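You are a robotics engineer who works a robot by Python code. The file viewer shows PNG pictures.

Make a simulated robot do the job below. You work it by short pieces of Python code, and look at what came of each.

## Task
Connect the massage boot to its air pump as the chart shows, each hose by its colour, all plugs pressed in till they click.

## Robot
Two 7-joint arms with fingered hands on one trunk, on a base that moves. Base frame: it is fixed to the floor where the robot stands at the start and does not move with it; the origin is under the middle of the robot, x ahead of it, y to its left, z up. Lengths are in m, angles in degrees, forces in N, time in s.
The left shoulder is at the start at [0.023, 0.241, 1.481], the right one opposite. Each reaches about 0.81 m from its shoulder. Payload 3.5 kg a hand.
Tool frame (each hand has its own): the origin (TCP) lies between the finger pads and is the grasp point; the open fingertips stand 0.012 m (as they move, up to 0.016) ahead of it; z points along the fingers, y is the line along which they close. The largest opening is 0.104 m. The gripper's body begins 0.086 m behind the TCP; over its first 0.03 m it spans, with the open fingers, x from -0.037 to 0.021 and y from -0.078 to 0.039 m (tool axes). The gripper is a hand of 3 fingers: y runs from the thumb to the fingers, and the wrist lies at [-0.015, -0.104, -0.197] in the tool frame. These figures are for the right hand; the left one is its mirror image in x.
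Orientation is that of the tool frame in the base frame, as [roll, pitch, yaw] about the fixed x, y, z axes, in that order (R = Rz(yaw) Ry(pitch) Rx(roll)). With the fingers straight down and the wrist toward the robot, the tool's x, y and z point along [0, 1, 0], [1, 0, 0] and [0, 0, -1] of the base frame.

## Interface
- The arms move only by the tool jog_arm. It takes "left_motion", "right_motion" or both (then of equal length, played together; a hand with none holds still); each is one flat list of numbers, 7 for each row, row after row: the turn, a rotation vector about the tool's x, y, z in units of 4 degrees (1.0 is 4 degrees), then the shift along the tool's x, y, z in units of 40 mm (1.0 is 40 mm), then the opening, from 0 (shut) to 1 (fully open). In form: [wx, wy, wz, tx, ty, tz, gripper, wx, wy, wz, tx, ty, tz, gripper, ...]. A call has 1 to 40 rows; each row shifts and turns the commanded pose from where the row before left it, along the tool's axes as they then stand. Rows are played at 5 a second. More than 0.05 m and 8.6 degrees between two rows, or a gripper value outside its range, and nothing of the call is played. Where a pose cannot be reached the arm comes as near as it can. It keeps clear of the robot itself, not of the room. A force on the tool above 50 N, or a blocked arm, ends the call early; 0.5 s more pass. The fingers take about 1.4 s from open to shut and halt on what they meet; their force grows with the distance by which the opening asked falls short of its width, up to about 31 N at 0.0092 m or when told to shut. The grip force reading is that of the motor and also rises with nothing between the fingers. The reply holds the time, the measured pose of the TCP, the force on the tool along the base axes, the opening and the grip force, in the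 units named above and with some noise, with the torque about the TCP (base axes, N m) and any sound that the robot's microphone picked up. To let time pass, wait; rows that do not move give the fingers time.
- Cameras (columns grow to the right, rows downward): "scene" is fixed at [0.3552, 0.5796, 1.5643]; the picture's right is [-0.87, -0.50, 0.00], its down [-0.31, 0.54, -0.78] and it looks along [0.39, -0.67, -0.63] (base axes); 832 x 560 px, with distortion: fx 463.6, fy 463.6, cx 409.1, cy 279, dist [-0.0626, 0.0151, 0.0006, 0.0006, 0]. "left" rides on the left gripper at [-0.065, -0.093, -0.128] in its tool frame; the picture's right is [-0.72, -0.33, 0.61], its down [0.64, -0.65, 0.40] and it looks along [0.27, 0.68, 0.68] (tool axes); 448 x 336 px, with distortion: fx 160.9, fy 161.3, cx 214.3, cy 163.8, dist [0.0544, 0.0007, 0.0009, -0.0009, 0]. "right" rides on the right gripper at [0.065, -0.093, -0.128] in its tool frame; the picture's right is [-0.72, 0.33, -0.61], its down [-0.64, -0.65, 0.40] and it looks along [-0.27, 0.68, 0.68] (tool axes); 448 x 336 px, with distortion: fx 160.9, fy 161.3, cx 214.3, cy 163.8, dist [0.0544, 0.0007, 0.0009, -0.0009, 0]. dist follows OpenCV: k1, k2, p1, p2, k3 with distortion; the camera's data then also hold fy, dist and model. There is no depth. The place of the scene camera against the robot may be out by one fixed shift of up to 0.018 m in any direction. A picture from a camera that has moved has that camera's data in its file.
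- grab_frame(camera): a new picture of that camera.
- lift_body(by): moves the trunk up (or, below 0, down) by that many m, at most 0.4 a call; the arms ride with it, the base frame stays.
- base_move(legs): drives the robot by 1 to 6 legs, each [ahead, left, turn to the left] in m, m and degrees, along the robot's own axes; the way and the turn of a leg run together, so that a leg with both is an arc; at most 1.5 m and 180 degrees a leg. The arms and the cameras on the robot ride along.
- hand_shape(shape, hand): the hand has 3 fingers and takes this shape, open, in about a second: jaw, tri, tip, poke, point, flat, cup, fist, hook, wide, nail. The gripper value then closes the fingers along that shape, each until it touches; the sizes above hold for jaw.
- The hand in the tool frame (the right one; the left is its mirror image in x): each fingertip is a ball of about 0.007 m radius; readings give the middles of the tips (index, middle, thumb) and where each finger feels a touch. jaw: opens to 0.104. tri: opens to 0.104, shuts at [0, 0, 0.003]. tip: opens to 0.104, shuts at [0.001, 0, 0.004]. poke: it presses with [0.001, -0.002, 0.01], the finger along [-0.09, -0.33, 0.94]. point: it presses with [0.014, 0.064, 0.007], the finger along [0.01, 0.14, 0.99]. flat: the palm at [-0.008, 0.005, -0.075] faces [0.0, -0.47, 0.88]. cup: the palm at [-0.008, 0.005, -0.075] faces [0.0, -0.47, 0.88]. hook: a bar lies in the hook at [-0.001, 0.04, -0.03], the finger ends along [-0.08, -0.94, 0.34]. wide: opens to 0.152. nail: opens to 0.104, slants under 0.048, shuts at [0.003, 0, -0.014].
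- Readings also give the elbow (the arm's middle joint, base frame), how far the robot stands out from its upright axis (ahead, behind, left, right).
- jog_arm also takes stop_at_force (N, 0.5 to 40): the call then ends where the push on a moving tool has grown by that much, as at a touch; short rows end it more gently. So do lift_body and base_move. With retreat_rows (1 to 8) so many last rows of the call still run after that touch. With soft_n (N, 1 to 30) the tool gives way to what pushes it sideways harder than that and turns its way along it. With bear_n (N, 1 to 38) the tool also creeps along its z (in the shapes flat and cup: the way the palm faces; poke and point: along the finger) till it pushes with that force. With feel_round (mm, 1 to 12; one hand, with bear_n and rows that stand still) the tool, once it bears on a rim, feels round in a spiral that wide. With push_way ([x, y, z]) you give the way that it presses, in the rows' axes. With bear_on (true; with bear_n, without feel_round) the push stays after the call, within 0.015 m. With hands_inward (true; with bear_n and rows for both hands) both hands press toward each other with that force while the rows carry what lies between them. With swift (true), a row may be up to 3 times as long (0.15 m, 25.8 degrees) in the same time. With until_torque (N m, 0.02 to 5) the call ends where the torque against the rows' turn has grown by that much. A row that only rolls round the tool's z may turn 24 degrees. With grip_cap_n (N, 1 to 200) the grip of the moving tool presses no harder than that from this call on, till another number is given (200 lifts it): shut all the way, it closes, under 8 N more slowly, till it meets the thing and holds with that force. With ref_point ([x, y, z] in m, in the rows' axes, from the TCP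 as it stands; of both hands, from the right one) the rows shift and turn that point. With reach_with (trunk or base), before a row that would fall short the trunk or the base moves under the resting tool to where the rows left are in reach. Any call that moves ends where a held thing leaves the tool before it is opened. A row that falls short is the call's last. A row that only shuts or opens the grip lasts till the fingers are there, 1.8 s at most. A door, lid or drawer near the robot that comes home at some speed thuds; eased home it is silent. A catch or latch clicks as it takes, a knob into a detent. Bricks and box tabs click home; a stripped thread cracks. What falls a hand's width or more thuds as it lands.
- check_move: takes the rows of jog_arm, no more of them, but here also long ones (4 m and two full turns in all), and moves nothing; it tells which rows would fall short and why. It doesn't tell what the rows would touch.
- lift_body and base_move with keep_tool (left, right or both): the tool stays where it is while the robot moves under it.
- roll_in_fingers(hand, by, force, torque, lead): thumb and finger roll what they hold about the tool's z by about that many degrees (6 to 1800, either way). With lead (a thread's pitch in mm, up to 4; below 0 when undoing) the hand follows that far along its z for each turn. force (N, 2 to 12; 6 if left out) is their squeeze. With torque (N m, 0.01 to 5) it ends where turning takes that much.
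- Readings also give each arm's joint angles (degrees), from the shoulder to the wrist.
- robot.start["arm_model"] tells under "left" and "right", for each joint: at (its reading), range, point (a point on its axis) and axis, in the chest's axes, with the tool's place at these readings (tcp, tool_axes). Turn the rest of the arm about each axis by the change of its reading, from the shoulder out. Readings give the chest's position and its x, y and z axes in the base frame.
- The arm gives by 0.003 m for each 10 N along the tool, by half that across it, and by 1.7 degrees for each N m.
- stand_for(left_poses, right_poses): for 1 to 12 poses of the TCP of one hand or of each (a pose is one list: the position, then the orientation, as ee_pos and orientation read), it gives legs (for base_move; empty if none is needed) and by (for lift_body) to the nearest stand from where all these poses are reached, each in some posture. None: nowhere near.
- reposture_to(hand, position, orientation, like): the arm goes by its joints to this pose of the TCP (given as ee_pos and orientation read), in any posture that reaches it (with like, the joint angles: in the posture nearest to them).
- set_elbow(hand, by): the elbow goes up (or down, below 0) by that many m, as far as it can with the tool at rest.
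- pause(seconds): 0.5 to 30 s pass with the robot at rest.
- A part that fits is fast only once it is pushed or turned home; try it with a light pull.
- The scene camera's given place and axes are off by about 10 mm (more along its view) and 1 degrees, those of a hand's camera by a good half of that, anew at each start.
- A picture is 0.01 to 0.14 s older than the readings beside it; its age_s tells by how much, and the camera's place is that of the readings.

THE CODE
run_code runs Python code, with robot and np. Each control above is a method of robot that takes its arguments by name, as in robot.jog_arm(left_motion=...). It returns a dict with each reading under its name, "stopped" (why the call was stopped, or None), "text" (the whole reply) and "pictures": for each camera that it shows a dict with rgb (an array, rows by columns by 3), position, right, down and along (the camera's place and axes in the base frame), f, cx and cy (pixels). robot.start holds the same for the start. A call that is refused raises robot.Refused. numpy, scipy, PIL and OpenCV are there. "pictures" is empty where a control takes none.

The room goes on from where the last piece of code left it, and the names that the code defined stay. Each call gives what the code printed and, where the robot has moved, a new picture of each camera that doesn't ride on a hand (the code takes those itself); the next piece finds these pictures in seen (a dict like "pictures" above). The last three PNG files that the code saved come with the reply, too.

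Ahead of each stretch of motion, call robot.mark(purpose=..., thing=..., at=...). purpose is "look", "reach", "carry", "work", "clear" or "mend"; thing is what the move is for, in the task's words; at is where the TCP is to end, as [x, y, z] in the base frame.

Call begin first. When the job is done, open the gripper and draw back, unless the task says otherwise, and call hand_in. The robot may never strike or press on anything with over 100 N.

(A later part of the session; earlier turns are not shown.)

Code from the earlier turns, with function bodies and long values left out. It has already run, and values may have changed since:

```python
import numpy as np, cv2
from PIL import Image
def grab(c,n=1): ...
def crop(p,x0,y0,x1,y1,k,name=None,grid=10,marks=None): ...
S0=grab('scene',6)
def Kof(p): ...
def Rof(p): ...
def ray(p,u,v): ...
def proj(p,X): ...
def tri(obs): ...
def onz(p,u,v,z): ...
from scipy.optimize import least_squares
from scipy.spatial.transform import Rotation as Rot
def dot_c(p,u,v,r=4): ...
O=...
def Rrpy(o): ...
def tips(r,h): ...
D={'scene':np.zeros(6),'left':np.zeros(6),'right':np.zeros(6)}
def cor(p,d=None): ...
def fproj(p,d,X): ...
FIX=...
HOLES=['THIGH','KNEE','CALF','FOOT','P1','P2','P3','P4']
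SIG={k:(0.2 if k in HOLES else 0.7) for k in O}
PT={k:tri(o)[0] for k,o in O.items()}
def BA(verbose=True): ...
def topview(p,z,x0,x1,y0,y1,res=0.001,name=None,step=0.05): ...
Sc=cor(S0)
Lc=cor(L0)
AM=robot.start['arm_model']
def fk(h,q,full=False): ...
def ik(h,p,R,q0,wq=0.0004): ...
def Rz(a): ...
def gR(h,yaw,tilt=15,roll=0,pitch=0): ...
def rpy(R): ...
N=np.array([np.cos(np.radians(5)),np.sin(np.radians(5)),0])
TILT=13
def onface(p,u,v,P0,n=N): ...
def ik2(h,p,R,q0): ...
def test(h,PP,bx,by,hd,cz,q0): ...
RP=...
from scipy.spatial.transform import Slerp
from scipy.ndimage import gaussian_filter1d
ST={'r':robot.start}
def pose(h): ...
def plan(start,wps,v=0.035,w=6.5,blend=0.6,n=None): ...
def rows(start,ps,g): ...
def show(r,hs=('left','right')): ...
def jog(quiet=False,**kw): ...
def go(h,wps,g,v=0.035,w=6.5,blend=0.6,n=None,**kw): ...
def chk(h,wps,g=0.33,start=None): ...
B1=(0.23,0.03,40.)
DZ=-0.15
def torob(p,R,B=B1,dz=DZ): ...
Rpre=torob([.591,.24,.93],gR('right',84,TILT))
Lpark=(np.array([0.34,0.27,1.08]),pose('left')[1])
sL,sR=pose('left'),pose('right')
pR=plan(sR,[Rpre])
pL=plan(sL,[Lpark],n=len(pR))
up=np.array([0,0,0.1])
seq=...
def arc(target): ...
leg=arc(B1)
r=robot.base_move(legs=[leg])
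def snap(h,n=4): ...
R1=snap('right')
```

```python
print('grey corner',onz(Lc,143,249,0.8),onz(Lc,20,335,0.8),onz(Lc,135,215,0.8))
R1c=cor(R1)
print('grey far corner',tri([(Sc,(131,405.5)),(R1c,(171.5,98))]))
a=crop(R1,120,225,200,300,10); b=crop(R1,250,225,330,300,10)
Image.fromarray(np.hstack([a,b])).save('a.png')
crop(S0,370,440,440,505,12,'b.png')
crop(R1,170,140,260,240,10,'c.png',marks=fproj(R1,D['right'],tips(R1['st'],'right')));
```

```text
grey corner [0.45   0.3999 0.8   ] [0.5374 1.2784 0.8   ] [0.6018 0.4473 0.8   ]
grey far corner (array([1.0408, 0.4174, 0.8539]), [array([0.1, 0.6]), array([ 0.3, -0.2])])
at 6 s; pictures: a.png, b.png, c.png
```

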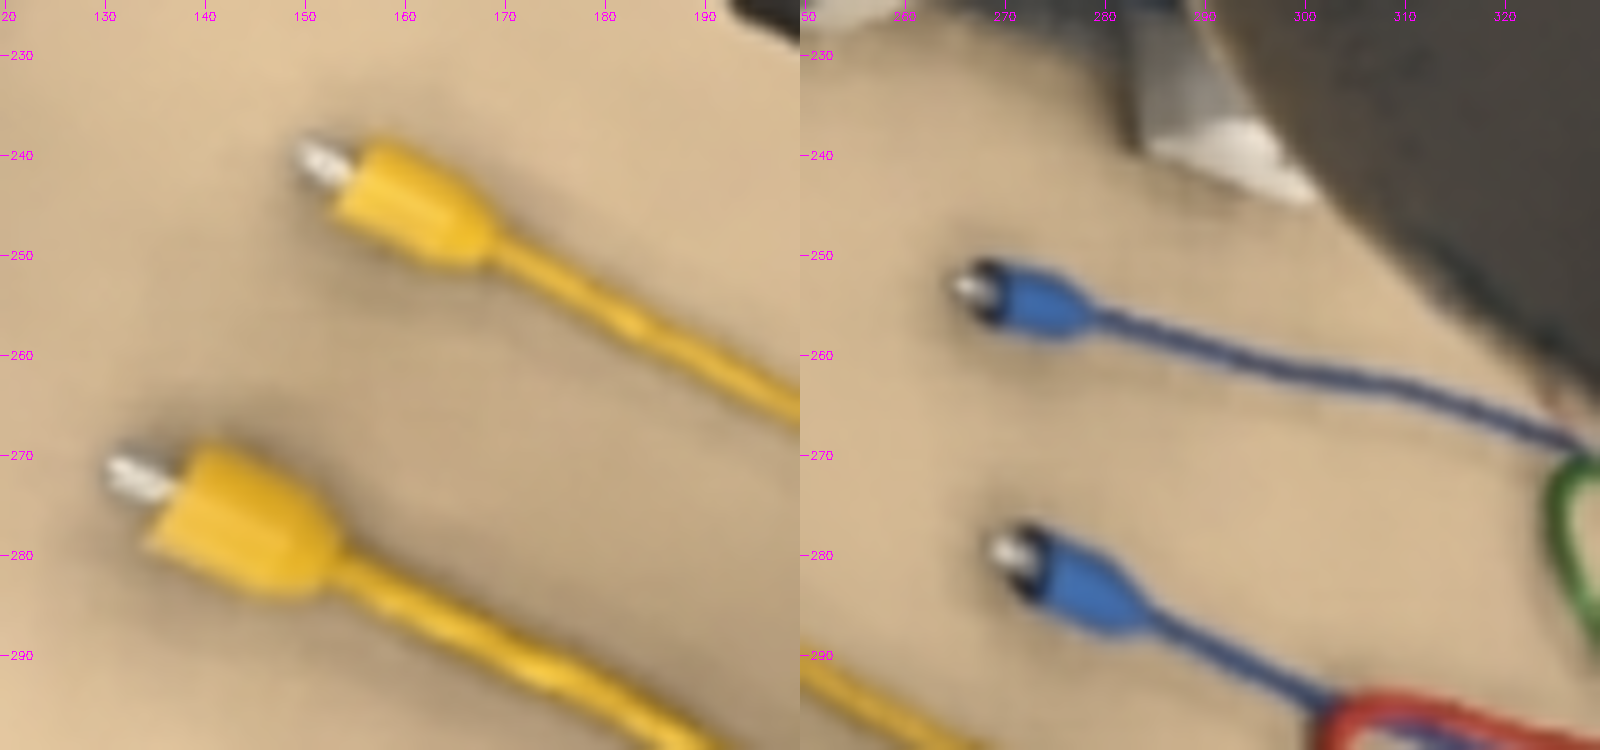

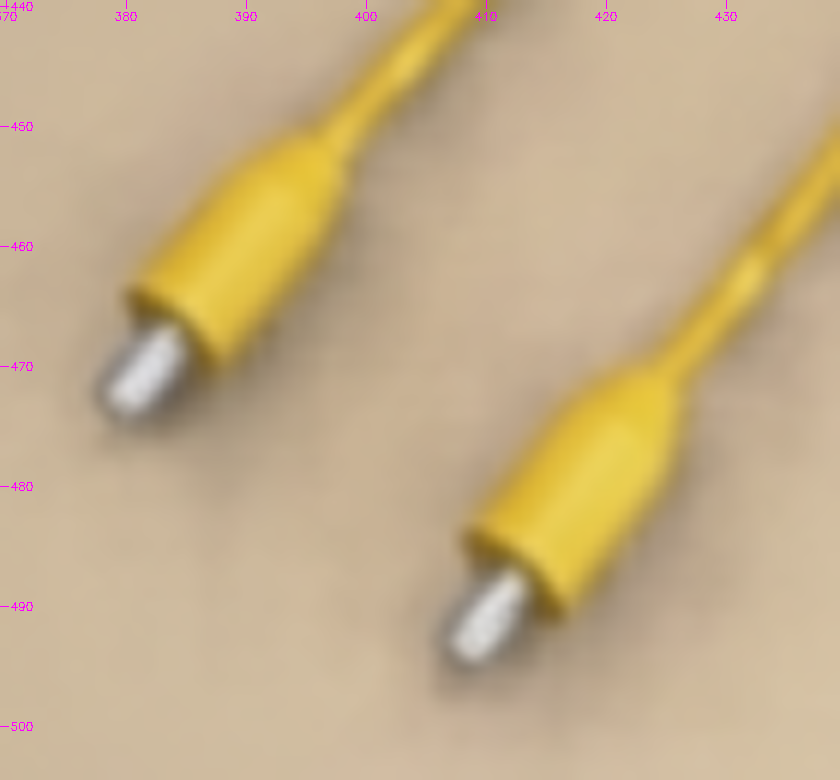

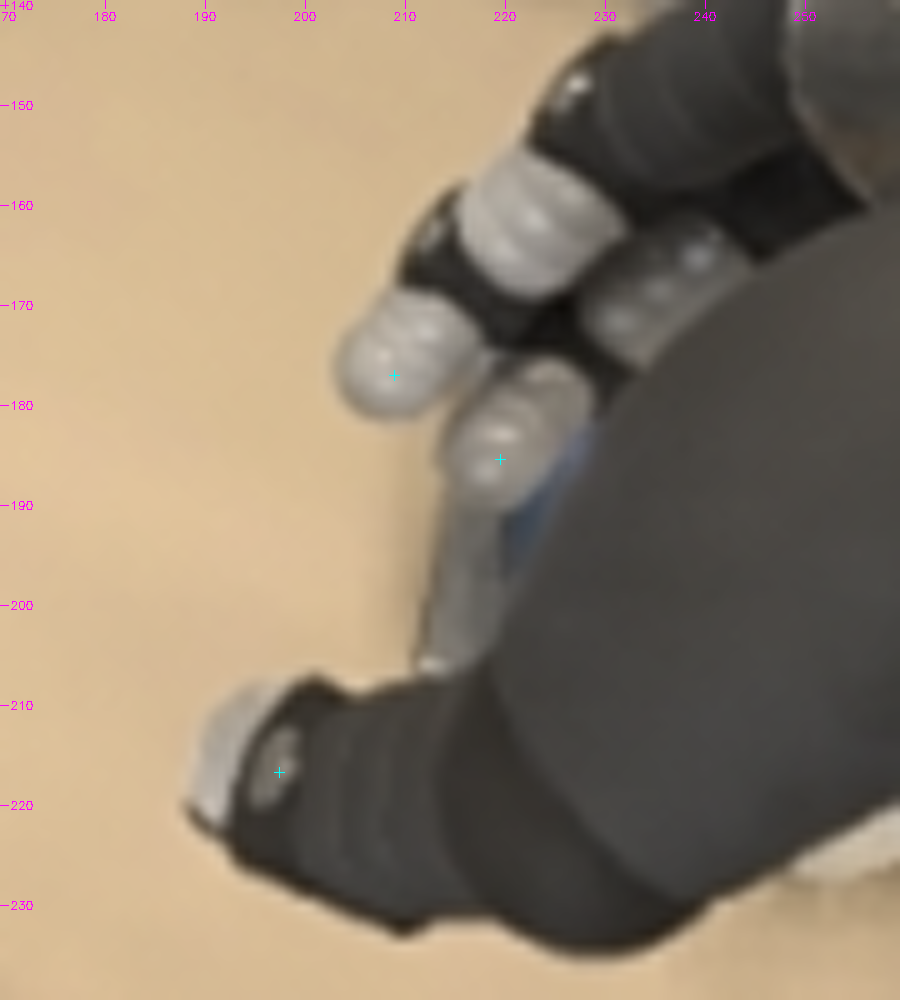

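```python
robot.mark(purpose='reach',thing='yellow hose plug',at=[0.5925,0.243,0.928])
r=robot.lift_body(by=-0.15); ST['r']=r; show(r); print(r['robot x, y, heading'],r['chest position'],r['chest axes'])
R2=snap('right'); S2=snap('scene')
Image.fromarray(R2['rgb'].astype(np.uint8)).resize((1344,1008),Image.LANCZOS).save('a.png')
crop(R2,110,190,220,310,9,'b.png')
chk('right',[RP['y1'],(RP['y1'][0]+up,RP['y1'][1]),(RP['CALF'][0]-0.08*N+0.6*up,RP['CALF'][1]),RP['CALF'],(RP['y2'][0]+up,RP['y2'][1]),RP['y2'],(RP['y2'][0]+up,RP['y2'][1]),(RP['P2'][0]-0.15*N,RP['P2'][1]),RP['P2']]);
```

```text
t 8.1 stopped None
left [0.3193, 0.4585, 0.9305] [-179.9, 0.0, 129.8] F [-1.2, 0.1, 1.2] T [-0.05, 0.0, 0.03] w 0.1036 0.0 q [-13.3, 41.2, -13.3, 132.3, 12.3, -70.1, 37.4] tips [[-0.0057, 0.0586, 0.003], [0.0113, 0.0587, 0.0037], [-0.0004, -0.0589, 0.0027]]
right [0.5939, 0.2443, 0.9292] [-180.0, -12.8, 84.1] F [0.6, -0.1, -0.1] T [0.0, 0.0, -0.01] w 0.0346 0.0 q [12.1, 0.7, -43.0, 106.5, -30.3, -98.6, 85.1] tips [[0.0062, 0.0243, 0.004], [-0.0113, 0.0249, 0.0042], [-0.0001, -0.0249, 0.0029]]
[0.2278, 0.0363, 39.5] [0.2444, 0.0438, 1.3324] [[0.7669, 0.6399, -0.0485], [-0.6406, 0.7678, 0.0], [0.0373, 0.0311, 0.9988]]
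right hand would fall short: row 8 (row 8: joint 4 at its end (1 is at the shoulder); short by 0.28 m and 39.0 degrees; another posture of the arm reaches the last pose; with reach_with the robot looks for a place from which the rows are in reach)
right fingertips at the last pose, as now bent (base frame): [[0.925, -0.285, 1.001], [0.909, -0.286, 0.997], [0.915, -0.242, 1.022]]
at 8 s; pictures: scene, a.png, b.png
```

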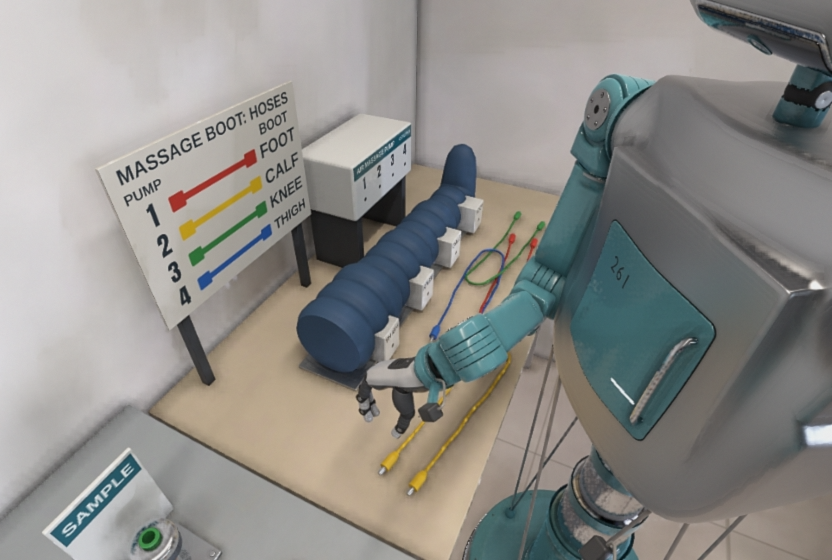

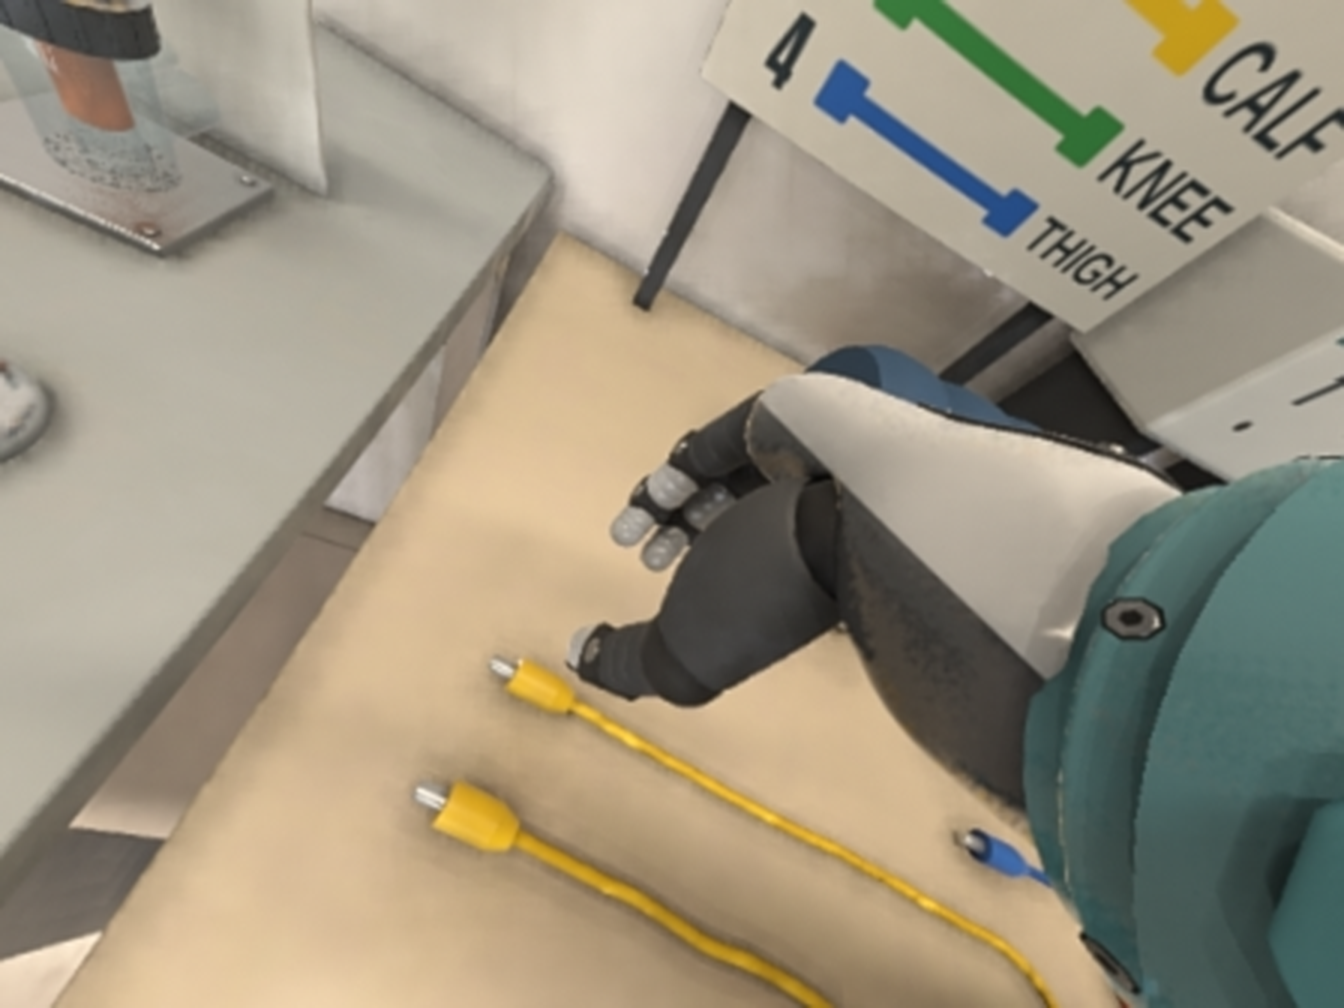

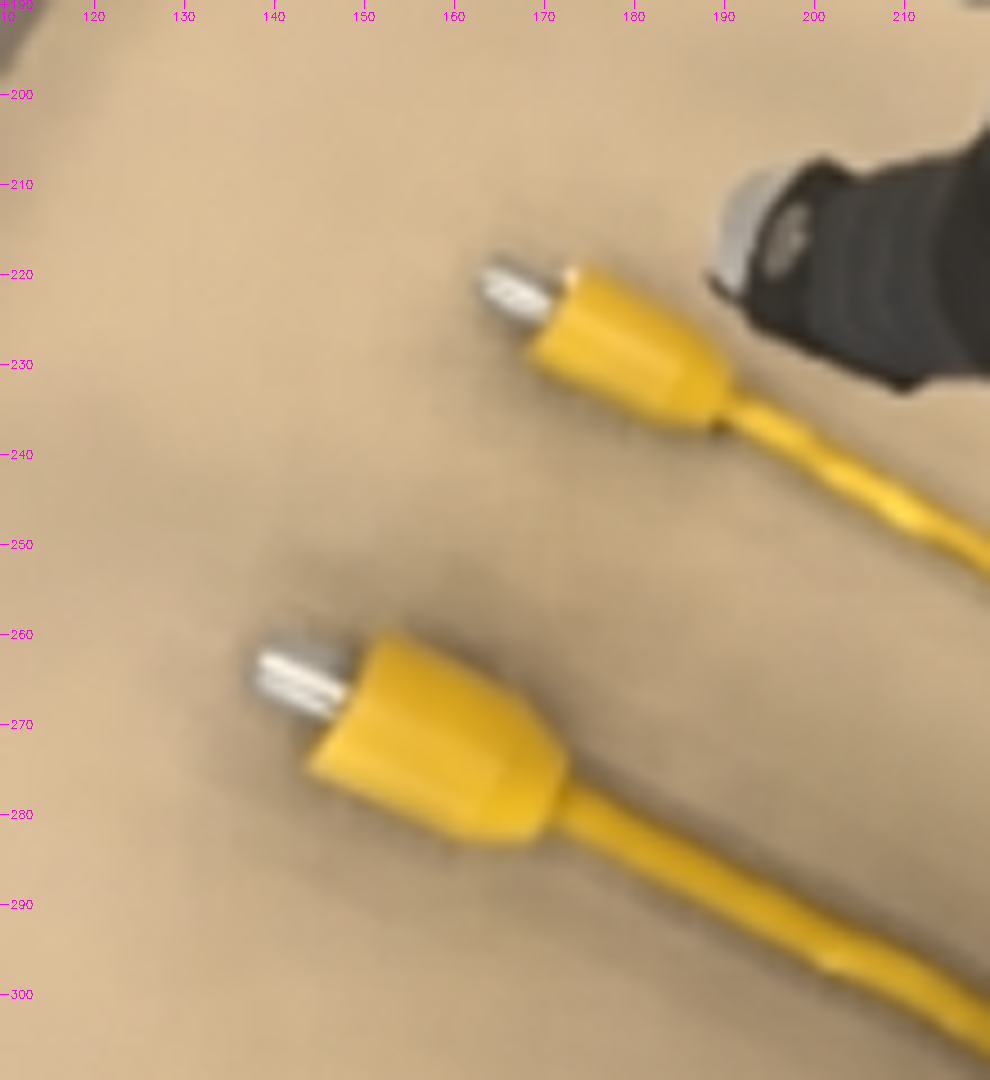

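```python
from scipy.spatial import ConvexHull
PM=dict(r=0.0085,Lc=0.025,Lt=0.036,r2=0.0045,rp=0.0033,Lp=0.013,rh=0.0028)
def axis_of(yaw,pit): y,p=np.radians([yaw,pit]); return np.array([np.cos(y)*np.cos(p),np.sin(y)*np.cos(p),np.sin(p)])
def circ(c,a,r,n=28):
    u=np.cross(a,[0.01,0.02,1]);u/=np.linalg.norm(u);v=np.cross(a,u);t=np.linspace(0,2*np.pi,n,endpoint=False)
    return c+r*(np.outer(np.cos(t),u)+np.outer(np.sin(t),v))
def parts(F,a,m):
    return [np.vstack([circ(F,a,m['r']),circ(F-a*m['Lc'],a,m['r']),circ(F-a*m['Lt'],a,m['r2'])]),
            np.vstack([circ(F-a*m['Lt'],a,m['rh']),circ(F-a*(m['Lt']+0.02),a,m['rh'])]),
            np.vstack([circ(F,a,m['rp']),circ(F+a*(m['Lp']-0.001),a,m['rp']),circ(F+a*m['Lp'],a,m['rp']-0.001)])]
def sdist(uv,px):
    e=ConvexHull(uv).equations; return (px@e[:,:2].T+e[:,2]).max(1)
def colmap(rgb,col):
    R_,G,B=[rgb[...,i] for i in range(3)]; s=rgb.sum(2)+25
    return {'y':((R_+G)/2-B)/s,'b':(B-R_)/s,'r':(R_-G)/s,'g':(G-R_)/s}[col]
def prep(p,F,a,col,m=PM,band=4,occl=True):
    d=D[p['cam']]; P=parts(F,a,m); uv=fproj(p,d,P[0]); H,W=p['rgb'].shape[:2]
    lo=np.maximum(np.floor(uv.min(0)-band-1),0).astype(int); hi=np.minimum(np.ceil(uv.max(0)+band+1),[W-1,H-1]).astype(int)
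    yy,xx=np.mgrid[lo[1]:hi[1]+1,lo[0]:hi[0]+1]; px=np.stack([xx.ravel(),yy.ravel()],1).astype(float)
    sd=sdist(uv,px); c=colmap(p['rgb'],col)[yy,xx].ravel(); rgb=p['rgb'][yy,xx].reshape(-1,3)
    keep=sd<band
    # leave out the pin and the front face behind it
    keep&=sdist(fproj(p,d,P[2]),px)>1.0
    if 'mask' in p: keep&=~p['mask'][yy,xx].ravel()
    fg=np.percentile(c[sd<-0.5],65); bg=np.median(c[(sd>1.5)&keep])
    return px[keep],np.clip((c[keep]-bg)/(fg-bg),-0.1,1.1)
def sres(p,F,a,pre,m=PM,sig=0.55,d=None):
    d=D[p['cam']] if d is None else d
    P=parts(F,a,m); px,al=pre
    sd=np.minimum(sdist(fproj(p,d,P[0]),px),sdist(fproj(p,d,P[1]),px))
    return 1/(1+np.exp(np.clip(sd/sig,-30,30)))-al
def overlay(p,plugs,k=10,pad=14,m=PM,marks=None):
    uvs=[fproj(p,D[p['cam']],X) for F,a in plugs for X in parts(F,a,m)]; A=np.vstack(uvs); H,W=p['rgb'].shape[:2]
    x0,y0=np.maximum(A.min(0)-pad,0).astype(int); x1,y1=np.minimum(A.max(0)+pad,[W,H]).astype(int)
    k=max(3,min(k,int(760/max(x1-x0,y1-y0))))
    c=crop(p,x0,y0,x1,y1,k,marks=marks)
    for uv in uvs:
        h=uv[ConvexHull(uv).vertices]; cv2.polylines(c,[np.round((h-[x0,y0]+0.5)*k).astype(np.int32)],True,(0,255,255),1)
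    return c
def side(ims,name):
    H=max(i.shape[0] for i in ims); Image.fromarray(np.hstack([np.pad(i,((0,H-i.shape[0]),(0,6),(0,0))) for i in ims])).save(name)
def fitplug(pics,F,yaw,col,z=None,pit=0.,zs=0.0003,ps=0.7,ws=None):
    x=np.r_[F,yaw,pit]; ws=ws or [1]*len(pics); p0=pit
    for it in range(3):
        pre=[prep(p,x[:3],axis_of(*x[3:]),col) for p in pics]
        def f(x):
            r=[w*sres(p,x[:3],axis_of(*x[3:]),q,sig=[1.0,0.6,0.55][it]) for p,q,w in zip(pics,pre,ws)]
            r.append([(x[4]-p0)/ps*0.5]+([(x[2]-z)/zs*0.5] if z is not None else []))
            return np.concatenate(r)
        x=least_squares(f,x,x_scale=[.001,.001,.001,2,2],loss='soft_l1',f_scale=0.3,diff_step=None).x
    return x
for nm,F,yaw in [('y1',[.593,.256,.813],84),('y2',[.533,.262,.813],84)]:
    for pics in ([S0],[R1],[R2]): print(nm,fitplug(pics,np.array(F),yaw,'y',z=0.813))
    x=fitplug([S0,R1,R2],np.array(F),yaw,'y'); print(nm,'all',x); PT_=x
    if nm=='y1': Y1=x
    else: Y2=x
pl=[(x[:3],axis_of(*x[3:])) for x in (Y1,Y2)]
side([overlay(R2,pl),overlay(S0,pl)],'a.png')
```

```text
y1 [ 0.5929  0.2558  0.813  83.8803  0.0002]
y1 [ 0.5926  0.2526  0.813  84.027   0.0165]
y1 [ 0.5899  0.2518  0.813  84.4834  0.0299]
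y1 all [ 0.5942  0.2509  0.8037 84.2177 -0.0024]
y2 [ 0.5331  0.2622  0.813  83.9397 -0.0064]
y2 [ 0.5344  0.2589  0.813  83.5446  0.0202]
y2 [ 0.5318  0.2585  0.813  84.0135  0.0778]
y2 all [ 0.5332  0.2582  0.8085 83.7515 -0.0793]
at 8 s; pictures: a.png
```

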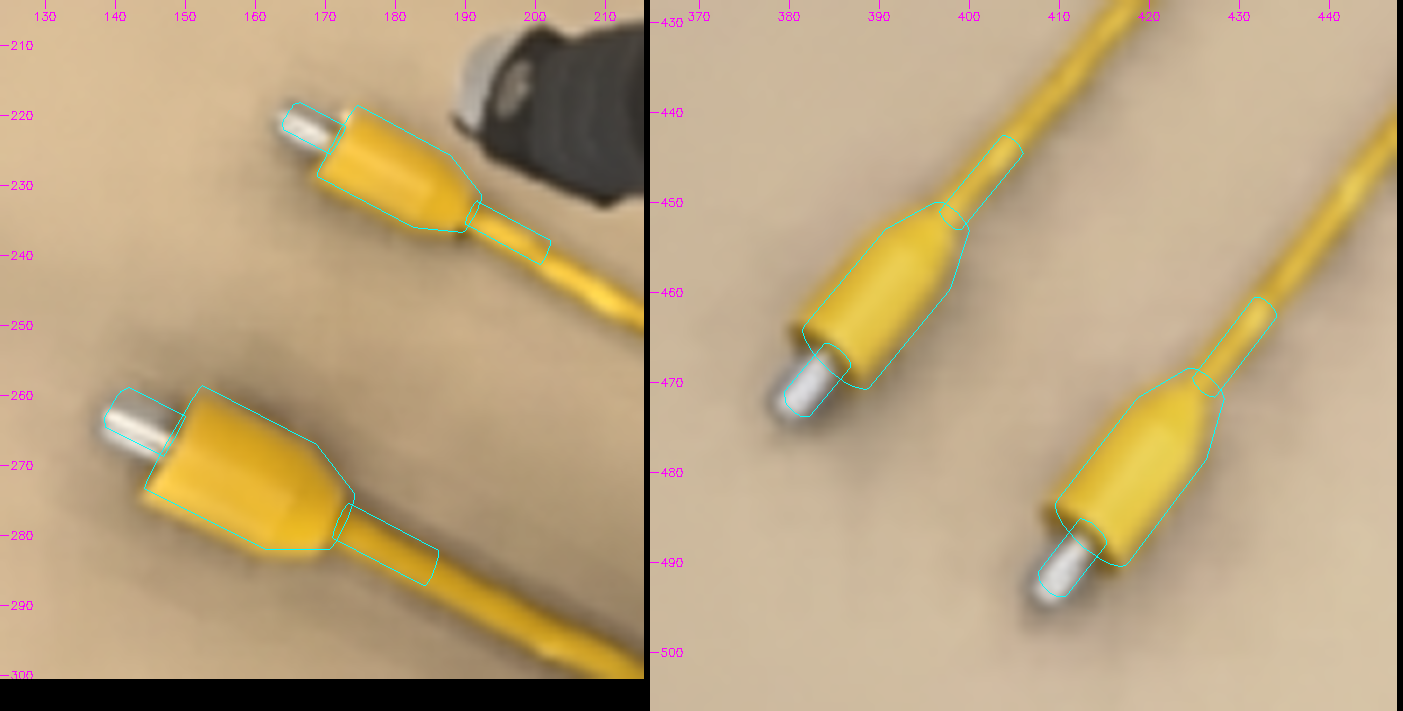

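```python
for nm,x0 in [('y1F',Y1),('y2F',Y2)]:
    O[nm]=[]
    for p in (S0,R1,R2):
        x=fitplug([p],np.r_[x0[:2],0.813]+([0,0.003,0] if p is S0 else 0),x0[3],'y',z=0.813); O[nm].append((p,tuple(fproj(p,D[p['cam']],x[:3]))))
    SIG[nm]=0.3
O['b1tip'].append((R1,(265.6,252.8))); O['b2tip'].append((R1,(269.3,278.9)))
O['b1tail'].append((R1,(278.6,256.2))); O['b2tail'].append((R1,(284.1,286.3)))
O['P1'].append((R2,dot_c(R2,413.8,142)))
t1=tips(R1['st'],'right'); FIX+= [(R1,t1[0],(208.9,175.9),0.8),(R1,t1[1],(219.6,184.5),0.8)]
LEVEL=['b1tip','b2tip','b1tail','b2tail','y1F','y2F']; EXTRA=[]
def BA(verbose=True,only=None):
    names=list(O); cams=['scene','left','right']
    pics={id(p):p for k in names for p,uv in O[k] if p['cam']!='scene'}; pid={k:i for i,k in enumerate(pics)}
    n0=18+3*len(names)
    x0=np.concatenate([D[c] for c in cams]+[PT[k] if k in PT else tri([(cor(p),uv) for p,uv in O[k]])[0] for k in names]+[np.zeros(6*len(pics))])
    G={}
    for i,k in enumerate(names):
        for p,uv in O[k]: G.setdefault(id(p),[p,[],[],[]]); g=G[id(p)]; g[1].append(i); g[2].append(uv); g[3].append(SIG.get(k,.7)*p.get('w',1))
    def res(x):
        d={c:x[6*i:6*i+6] for i,c in enumerate(cams)}; PP=x[18:n0].reshape(-1,3); P=dict(zip(names,PP)); E=x[n0:].reshape(-1,6)
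        r=[d['scene']/np.array([.008,.008,.014,.012,.012,.012])]
        for c in cams[1:]: r.append(d[c]/np.array([.004,.004,.005,.008,.008,.008]))
        r.append(E/np.array([.0003]*3+[.001]*3))
        for k,(p,ii,uv,s) in G.items():
            r.append((np.atleast_2d(fproj(p,d[p['cam']]+(E[pid[k]] if k in pid else 0),PP[ii]))-np.array(uv))/np.array(s)[:,None])
        for p,X,uv,s in FIX: r.append((fproj(p,d[p['cam']],X)-uv)/s)
        for g in (HOLES[:4],HOLES[4:]):
            Q=np.array([P[k] for k in g]); r.append((Q[1:,2]-Q[0,2])/0.0002)
            r.append((np.diff(Q[:,:2],2,axis=0)).ravel()/0.0002)
        z=[P[k][2] for k in LEVEL]; r.append((np.array(z)-np.mean(z))/0.0008)
        r.append((P['kneeTL']-P['kneeBL'])[:2]/0.001); r.append([(P['kneeTL']-P['kneeTR'])[2]/0.001,(P['kneeBL']-P['calfBL'])[2]/0.001])
        for f in EXTRA: r.append(f(P))
        return np.concatenate([np.ravel(a) for a in r])
    s=least_squares(res,x0,x_scale=0.01,loss='soft_l1',f_scale=2.0,max_nfev=30)
    for i,c in enumerate(cams): D[c]=s.x[6*i:6*i+6]
    cov=np.linalg.inv(s.jac.T@s.jac); sd=np.sqrt(np.diag(cov))
    for i,k in enumerate(names): PT[k]=s.x[18+3*i:21+3*i]
    if verbose:
        print('cost %.1f'%s.cost,len(s.fun)-len(s.x))
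        for i,c in enumerate(cams): print(c,D[c][:3]*1000,np.degrees(D[c][3:]),sd[6*i:6*i+3]*1000)
        for i,k in enumerate(names):
            if only is None or k in only: print(k,PT[k],np.round(sd[18+3*i:21+3*i]*1000,1),[tuple(np.round(fproj(p,D[p['cam']],PT[k])-uv,1)) for p,uv in O[k]])
        if only is None: print([tuple(np.round(fproj(p,D[p['cam']],X)-uv,1)) for p,X,uv,s_ in FIX])
BA()
```

```text
cost 27.0 107
scene [6.3114 6.2343 7.4692] [-0.5107 -0.4709 -0.5643] [3.1163 2.5946 1.6705]
left [-4.722   2.8592  9.188 ] [-0.2137  0.0571  0.3896] [1.1974 1.2876 2.2834]
right [ 6.1637 -2.035  -6.8831] [-0.6149  0.0368  0.8663] [0.6827 0.7981 1.5295]
THIGH [0.711  0.0327 0.8434] [1.2 1.  1.7] [(-0.0, 0.0), (0.1, 0.1), (-0.1, -0.2)]
KNEE [ 0.7268 -0.1459  0.8433] [1.2 1.  1.7] [(-0.0, -0.2), (0.1, 0.0), (0.0, -0.2)]
CALF [ 0.7427 -0.3246  0.8434] [1.3 1.1 1.7] [(0.0, -0.1), (0.0, 0.1), (0.0, -0.1)]
FOOT [ 0.7587 -0.5032  0.8434] [1.5 1.3 1.7] [(-0.0, 0.1), (0.1, -0.1)]
P1 [ 0.9257 -0.1933  1.0117] [1.5 1.2 2.1] [(0.0, 0.0), (0.1, 0.0), (0.1, -0.1), (-0.3, -0.0)]
P2 [ 0.9317 -0.2627  1.0117] [1.4 1.2 2.1] [(-0.1, 0.0), (0.1, -0.2)]
P3 [ 0.9377 -0.3321  1.0117] [1.5 1.3 2.1] [(-0.0, -0.0), (0.1, -0.2)]
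P4 [ 0.9438 -0.4014  1.0117] [1.6 1.4 2.1] [(0.0, -0.0), (0.1, -0.2)]
b1tip [ 0.6631 -0.0479  0.8115] [1.6 1.3 1.8] [(-0.1, 0.3), (-0.4, 0.3), (0.5, 0.0), (0.2, 0.6)]
b2tip [ 0.6055 -0.0598  0.8115] [1.5 1.3 1.8] [(-0.3, 0.7), (-0.6, 0.0), (0.5, 0.1), (0.4, 0.9)]
b1tail [ 0.6705 -0.094   0.8113] [1.6 1.4 1.8] [(0.0, -0.0), (0.1, 0.1), (0.0, -0.3), (0.2, 0.3)]
b2tail [ 0.6041 -0.1069  0.8114] [1.5 1.3 1.8] [(-0.3, 0.2), (0.1, -0.3), (-0.3, 0.1), (0.3, 0.5)]
kneeTL [ 0.7263 -0.1143  0.8926] [1.6 1.4 2.1] [(0.1, -0.1), (1.6, -0.0), (0.2, -1.7)]
kneeBL [ 0.7262 -0.1144  0.8159] [1.7 1.4 2.2] [(-0.2, 0.1), (-0.3, 0.1), (-0.0, 0.5)]
kneeTR [ 0.7318 -0.1773  0.893 ] [2.2 1.7 2.1] [(-0.3, -0.9), (0.1, 0.3), (-1.2, 0.8)]
calfBL [ 0.7415 -0.293   0.8156] [2.3 1.9 2.3] [(0.2, 0.2), (-0.1, -0.3), (0.2, -0.5)]
pumpBL [ 0.9242 -0.1492  0.9764] [2.5 1.8 2.5] [(-0.1, -0.0), (-0.4, -0.4), (-0.5, 0.2)]
y1F [0.5894 0.252  0.8113] [1.1 0.8 1.9] [(0.3, 0.1), (-0.0, 0.3), (-0.0, -0.4)]
y2F [0.5305 0.2583 0.8113] [1.1 0.8 1.9] [(-0.0, -0.0), (-0.1, 0.6), (-0.0, -0.4)]
[(-1.1, 0.4), (0.5, 0.4), (0.6, -0.2), (0.2, -0.8), (-0.7, 0.2), (-0.3, 0.3), (-0.1, -2.9), (0.6, -0.5), (0.2, -0.6), (-1.1, -1.0), (-0.0, 0.6), (-0.1, 0.4)]
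at 8 s; pictures: none, as the robot has not moved
```

```python
BACK=0.0168
a=axis_of(84.2,0); G1=PT['y1F']-BACK*a; G1[2]=0.8166; RG=gR('right',84.2,TILT); print(G1)
robot.mark(purpose='reach',thing='yellow hose plug',at=[float(v) for v in G1])
go('right',[(G1+[0,0,0.05],RG),(G1+[0,0,0.009],RG)],0.34,v=0.025)
R3=snap('right')
x=fitplug([R3],PT['y1F'],84.2,'y',z=0.8113); print(x)
x2=fitplug([R3],PT['y2F'],84.,'y',z=0.8113); print(x2)
side([overlay(R3,[(PT['y1F'],a)],pad=25,marks=fproj(R3,D['right'],tips(R3['st'],'right'))),overlay(R3,[(PT['y2F'],axis_of(84,0))])],'a.png')
```

```text
[0.5877 0.2352 0.8166]
t 9.7 stopped None
right [0.5866, 0.2344, 0.8241] [-180.0, -12.7, 84.1] F [-0.2, -1.1, 0.1] T [0.0, 0.02, -0.02] w 0.0346 0.0 q [7.9, 2.3, -44.4, 90.2, -32.3, -81.8, 96.6] tips [[0.0062, 0.0243, 0.004], [-0.0113, 0.0249, 0.0042], [-0.0001, -0.0249, 0.0029]]
  > right joints allow a turn about the tool's z of: [10.0, -360.0]
[ 0.5887  0.2541  0.8112 84.9925  0.1211]
[ 0.5305  0.2592  0.8105 84.2204  0.3827]
at 10 s; pictures: scene, a.png
```

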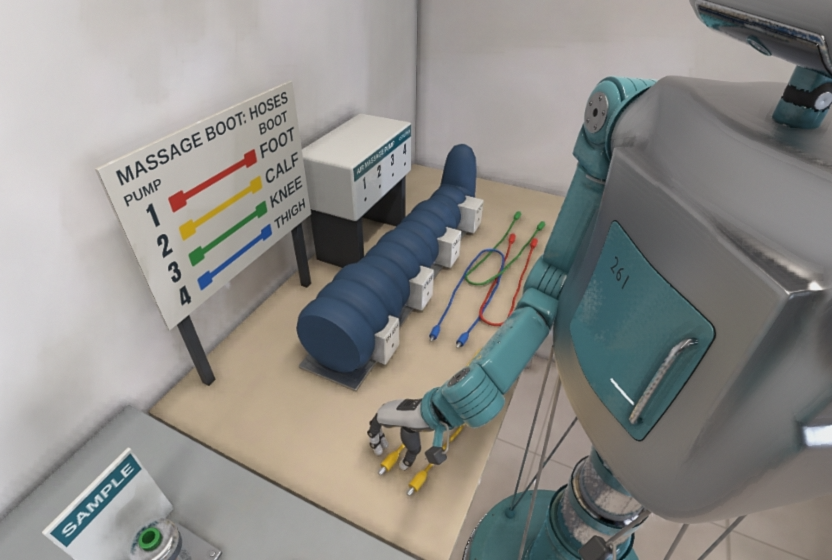

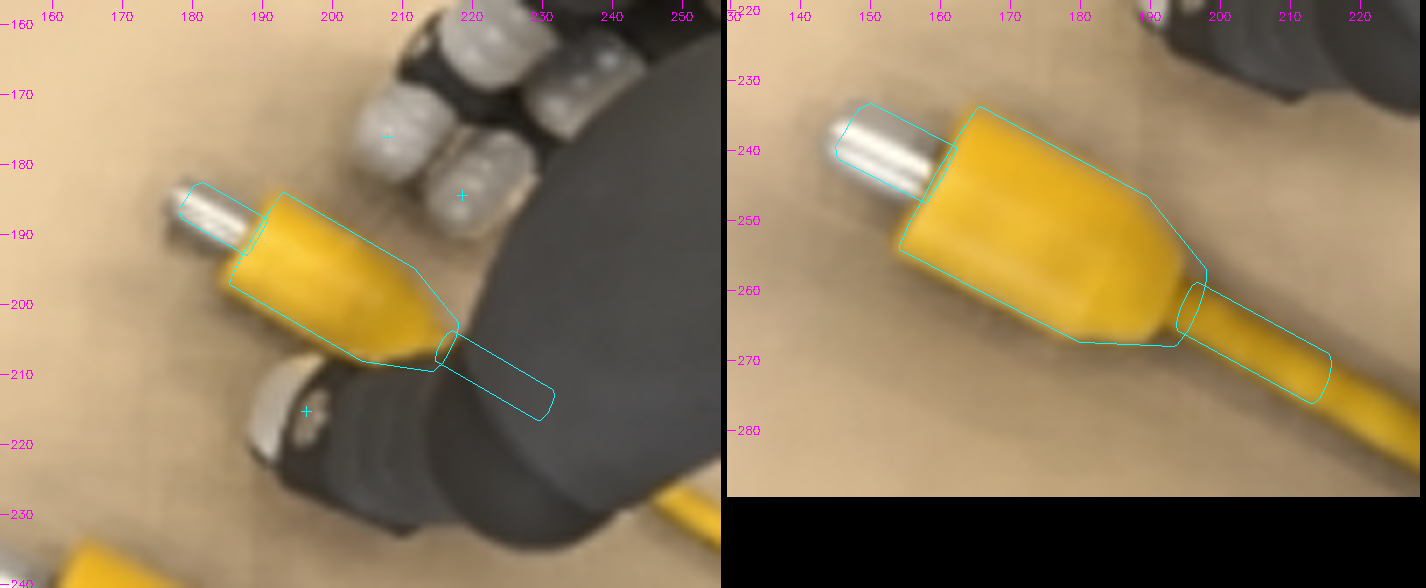

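```python
pre=prep(R3,x2[:3],axis_of(*x2[3:]),'y')
def f(v):
    m=dict(PM,r=v[3],Lc=v[4],Lt=v[5],r2=v[6],rh=v[7]); return sres(R3,np.r_[v[:2],0.8113],axis_of(v[2],0),pre,m)
v=least_squares(f,[x2[0],x2[1],x2[3],.0085,.025,.035,.0045,.0028],x_scale=[.001,.001,2]+[.001]*5).x; print(v)
p,R=pose('right')
tgt=np.array([0.5873,0.2363,0.8241])
ps=[(tgt+[0,0,-0.002*i],RG) for i in range(1,8)]
r=jog(right_motion=rows((p,R),ps,0.34),stop_at_force=2.0)
```

```text
[ 0.5303  0.2586 84.0575  0.0084  0.0237  0.0338  0.0044  0.003 ]
t 11.6 stopped stopped in row 7 (right hand): the force on the tool changed by as much as was asked; the commanded pose now lies on the row's line, as far along as the tool got
right [0.5872, 0.2352, 0.8149] [-179.8, -13.2, 84.0] F [-0.3, -0.6, 0.5] T [-0.01, -0.05, -0.04] w 0.0349 0.0 q [8.2, 1.9, -44.2, 87.7, -32.4, -79.6, 97.8] tips [[0.0062, 0.0243, 0.004], [-0.0113, 0.0249, 0.0042], [-0.0001, -0.0249, 0.0029]]
  > right_touch: [-, [-0.0145, 0.0225, 0.0126], -]
  > right joints allow a turn about the tool's z of: [10.0, -360.0]
  > stopped in row 7 (right hand): the force on the tool changed by as much as was asked; the commanded pose now lies on the row's line, as far along as the tool got
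at 12 s; pictures: scene
```

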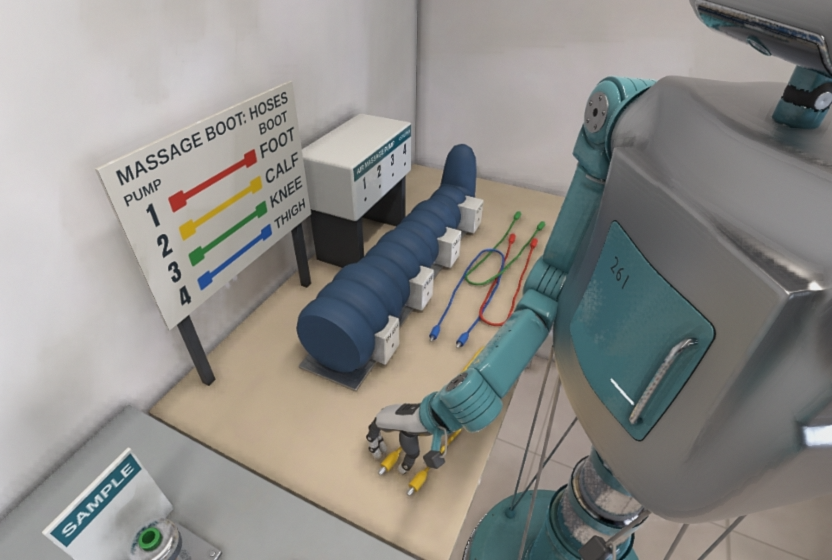

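```python
PM.update(r=0.0085,Lc=0.024,Lt=0.034,r2=0.0044,rh=0.003)
ZP=0.8085
EXTRA.append(lambda P:[(np.mean([P[k][2] for k in LEVEL])-ZP)/0.0005])
p,R=pose('right')
r=jog(right_motion=rows((p,R),[(p+[0.0003,0.0007,0.0003],R)],0.2)+[0,0,0,0,0,0,0.0])
R4=snap('right'); S4=snap('scene')
a=crop(R4,160,160,250,240,10,marks=fproj(R4,D['right'],tips(R4['st'],'right'))); b=crop(S4,355,420,440,500,10)
side([a,b],'a.png')
```

```text
t 13.1 stopped None
right [0.5874, 0.2373, 0.8167] [-179.7, -13.3, 83.9] F [0.3, 0.0, 3.2] T [0.03, -0.04, 0.04] w 0.0166 30.7 q [8.2, 1.9, -44.2, 87.9, -32.4, -79.7, 97.7] tips [[0.003, 0.0131, 0.0025], [-0.0111, 0.0151, 0.002], [0.0008, -0.0104, 0.0016]]
  > right_touch: [[0.0031, 0.01, 0.0039], [-0.0106, 0.0106, 0.003], [-0.0003, -0.006, 0.0021]]
  > right joints allow a turn about the tool's z of: [10.0, -360.0]
at 14 s; pictures: scene, a.png
```

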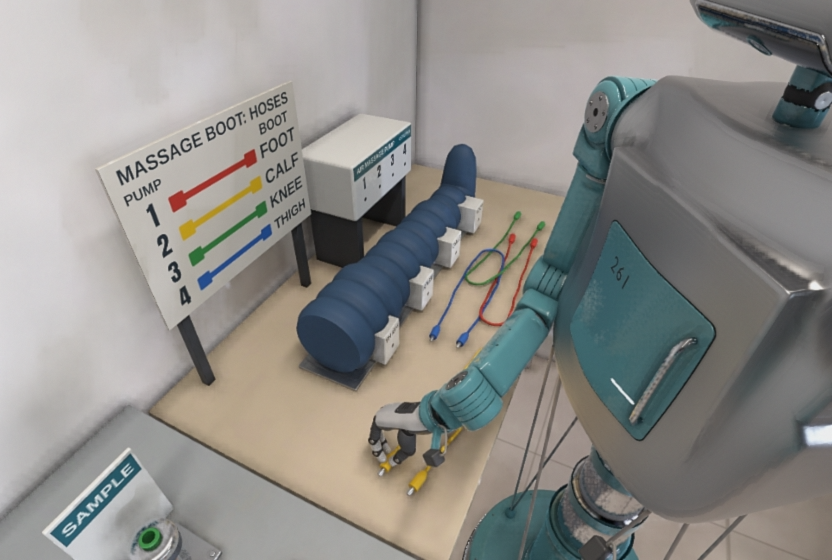

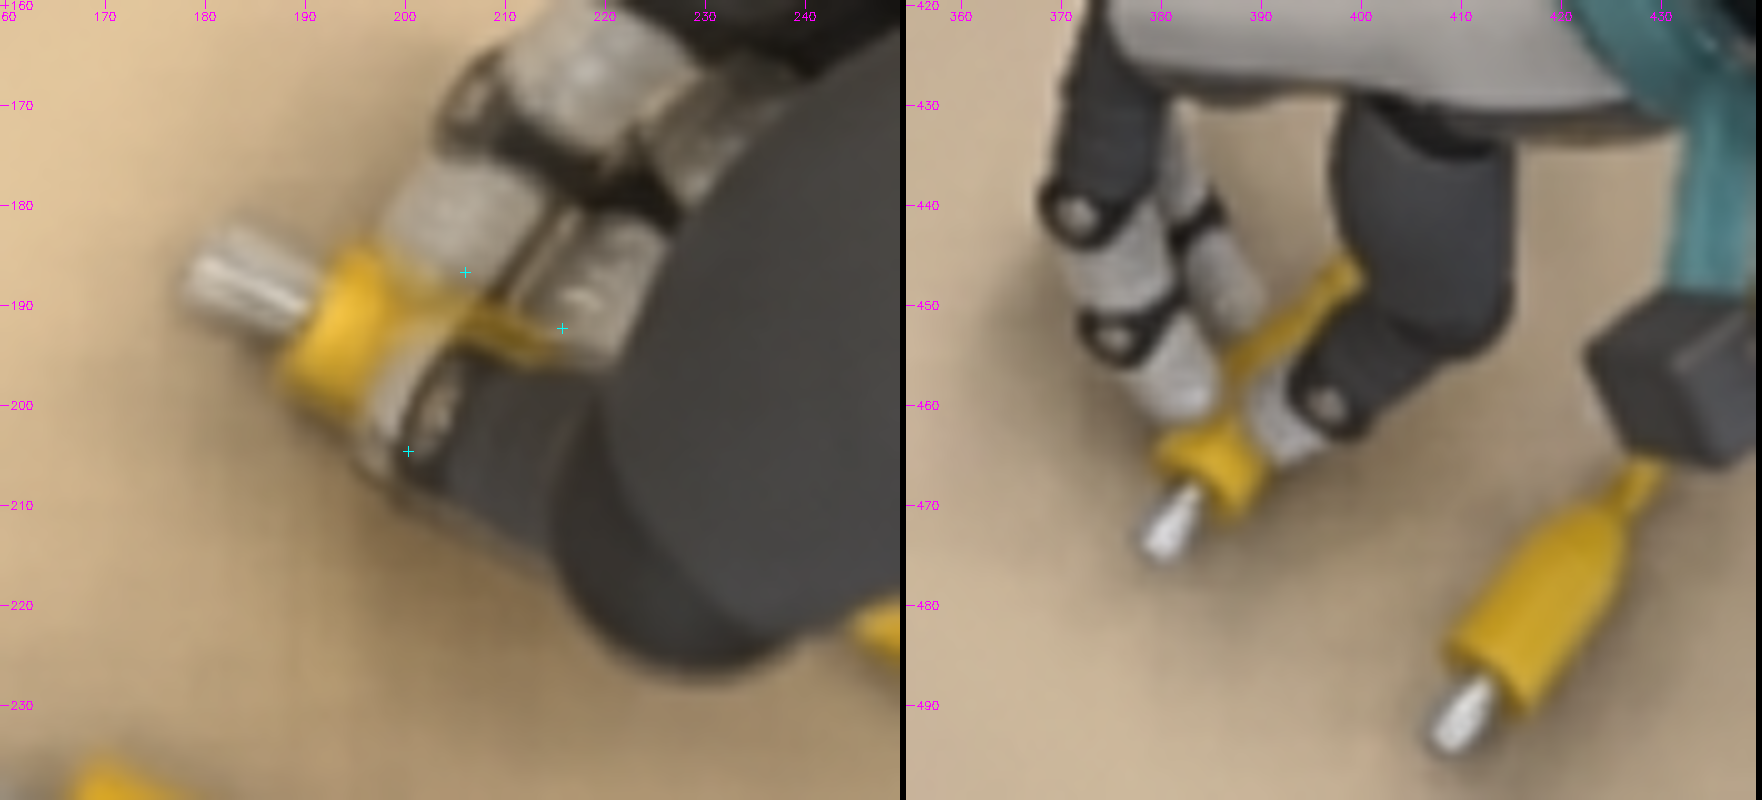

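```python
robot.mark(purpose='carry',thing='yellow hose plug to the boot CALF socket',at=[0.726,-0.326,0.845])
p,R=pose('right')
go('right',[(p+[0,0,0.025],R),(p+[0.002,-0.025,0.06],gR('right',78,TILT))],0.0,v=0.025)
R5=snap('right'); S5=snap('scene')
O['y2F'].append((R3,tuple(fproj(R3,D['right'],np.r_[v[:2],0.8113]))))
BA(only=HOLES+['y2F'])
def inhand(h,Ft,at):
    p,R=pose(h); return p+R@Ft,R@at
Ft0=np.array([0.0145,0.002,0.009]); at0=np.array([np.cos(np.radians(13)),0,np.sin(np.radians(13))])
F,a=inhand('right',Ft0,at0)
side([overlay(R5,[(F,a)],k=14),overlay(S5,[(F,a)],k=14)],'a.png')
```

```text
t 14.8 stopped stopped in row 4 (right hand): the held thing left the tool; the commanded pose is now the measured one
right [0.5863, 0.2347, 0.8375] [-179.7, -13.3, 83.3] F [0.2, 0.0, -1.3] T [-0.02, -0.01, -0.05] w 0.0 0.0 q [7.3, 1.9, -43.2, 93.0, -32.6, -83.2, 95.0] tips [[0.0061, 0.0082, 0.004], [-0.0107, 0.0091, 0.0039], [0.0001, -0.0088, 0.0031]]
  > right joints allow a turn about the tool's z of: [10.0, -360.0]
  > stopped in row 4 (right hand): the held thing left the tool; the commanded pose is now the measured one
cost 28.3 110
scene [4.0797 5.1437 7.6661] [-0.6293 -0.3821 -0.6353] [2.7243 2.4893 1.622 ]
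left [-4.9235  2.7024 10.2576] [-0.2682  0.1842  0.461 ] [1.2035 1.2739 2.1625]
right [ 6.2086 -1.8071 -5.0534] [-0.6638 -0.0249  0.8689] [0.6207 0.6921 0.9909]
THIGH [0.712  0.0323 0.8412] [1.  0.9 0.9] [(-0.0, 0.0), (0.2, 0.0), (-0.0, -0.0)]
KNEE [ 0.7277 -0.1465  0.8411] [1.  0.9 0.9] [(-0.1, -0.2), (0.2, 0.0), (0.0, -0.1)]
CALF [ 0.7435 -0.3253  0.8411] [1.2 1.  0.9] [(0.0, -0.1), (0.0, 0.1), (0.0, -0.0)]
FOOT [ 0.7592 -0.5041  0.8412] [1.4 1.2 0.9] [(-0.0, 0.1), (0.1, 0.0)]
P1 [ 0.9273 -0.1941  1.0093] [1.1 1.1 1.1] [(0.0, 0.1), (0.1, 0.0), (0.1, -0.0), (-0.4, -0.0)]
P2 [ 0.9332 -0.2635  1.0092] [1.1 1.1 1.2] [(-0.1, 0.0), (0.1, -0.2)]
P3 [ 0.9391 -0.3329  1.0092] [1.2 1.2 1.2] [(-0.0, -0.0), (0.1, -0.1)]
P4 [ 0.9451 -0.4023  1.0092] [1.4 1.3 1.2] [(0.0, -0.0), (0.1, -0.1)]
y2F [0.5314 0.2581 0.8086] [0.8 0.7 0.9] [(-0.0, -0.1), (-0.1, 0.5), (-0.1, -0.4), (0.0, 0.1)]
at 15 s; pictures: scene, a.png
```

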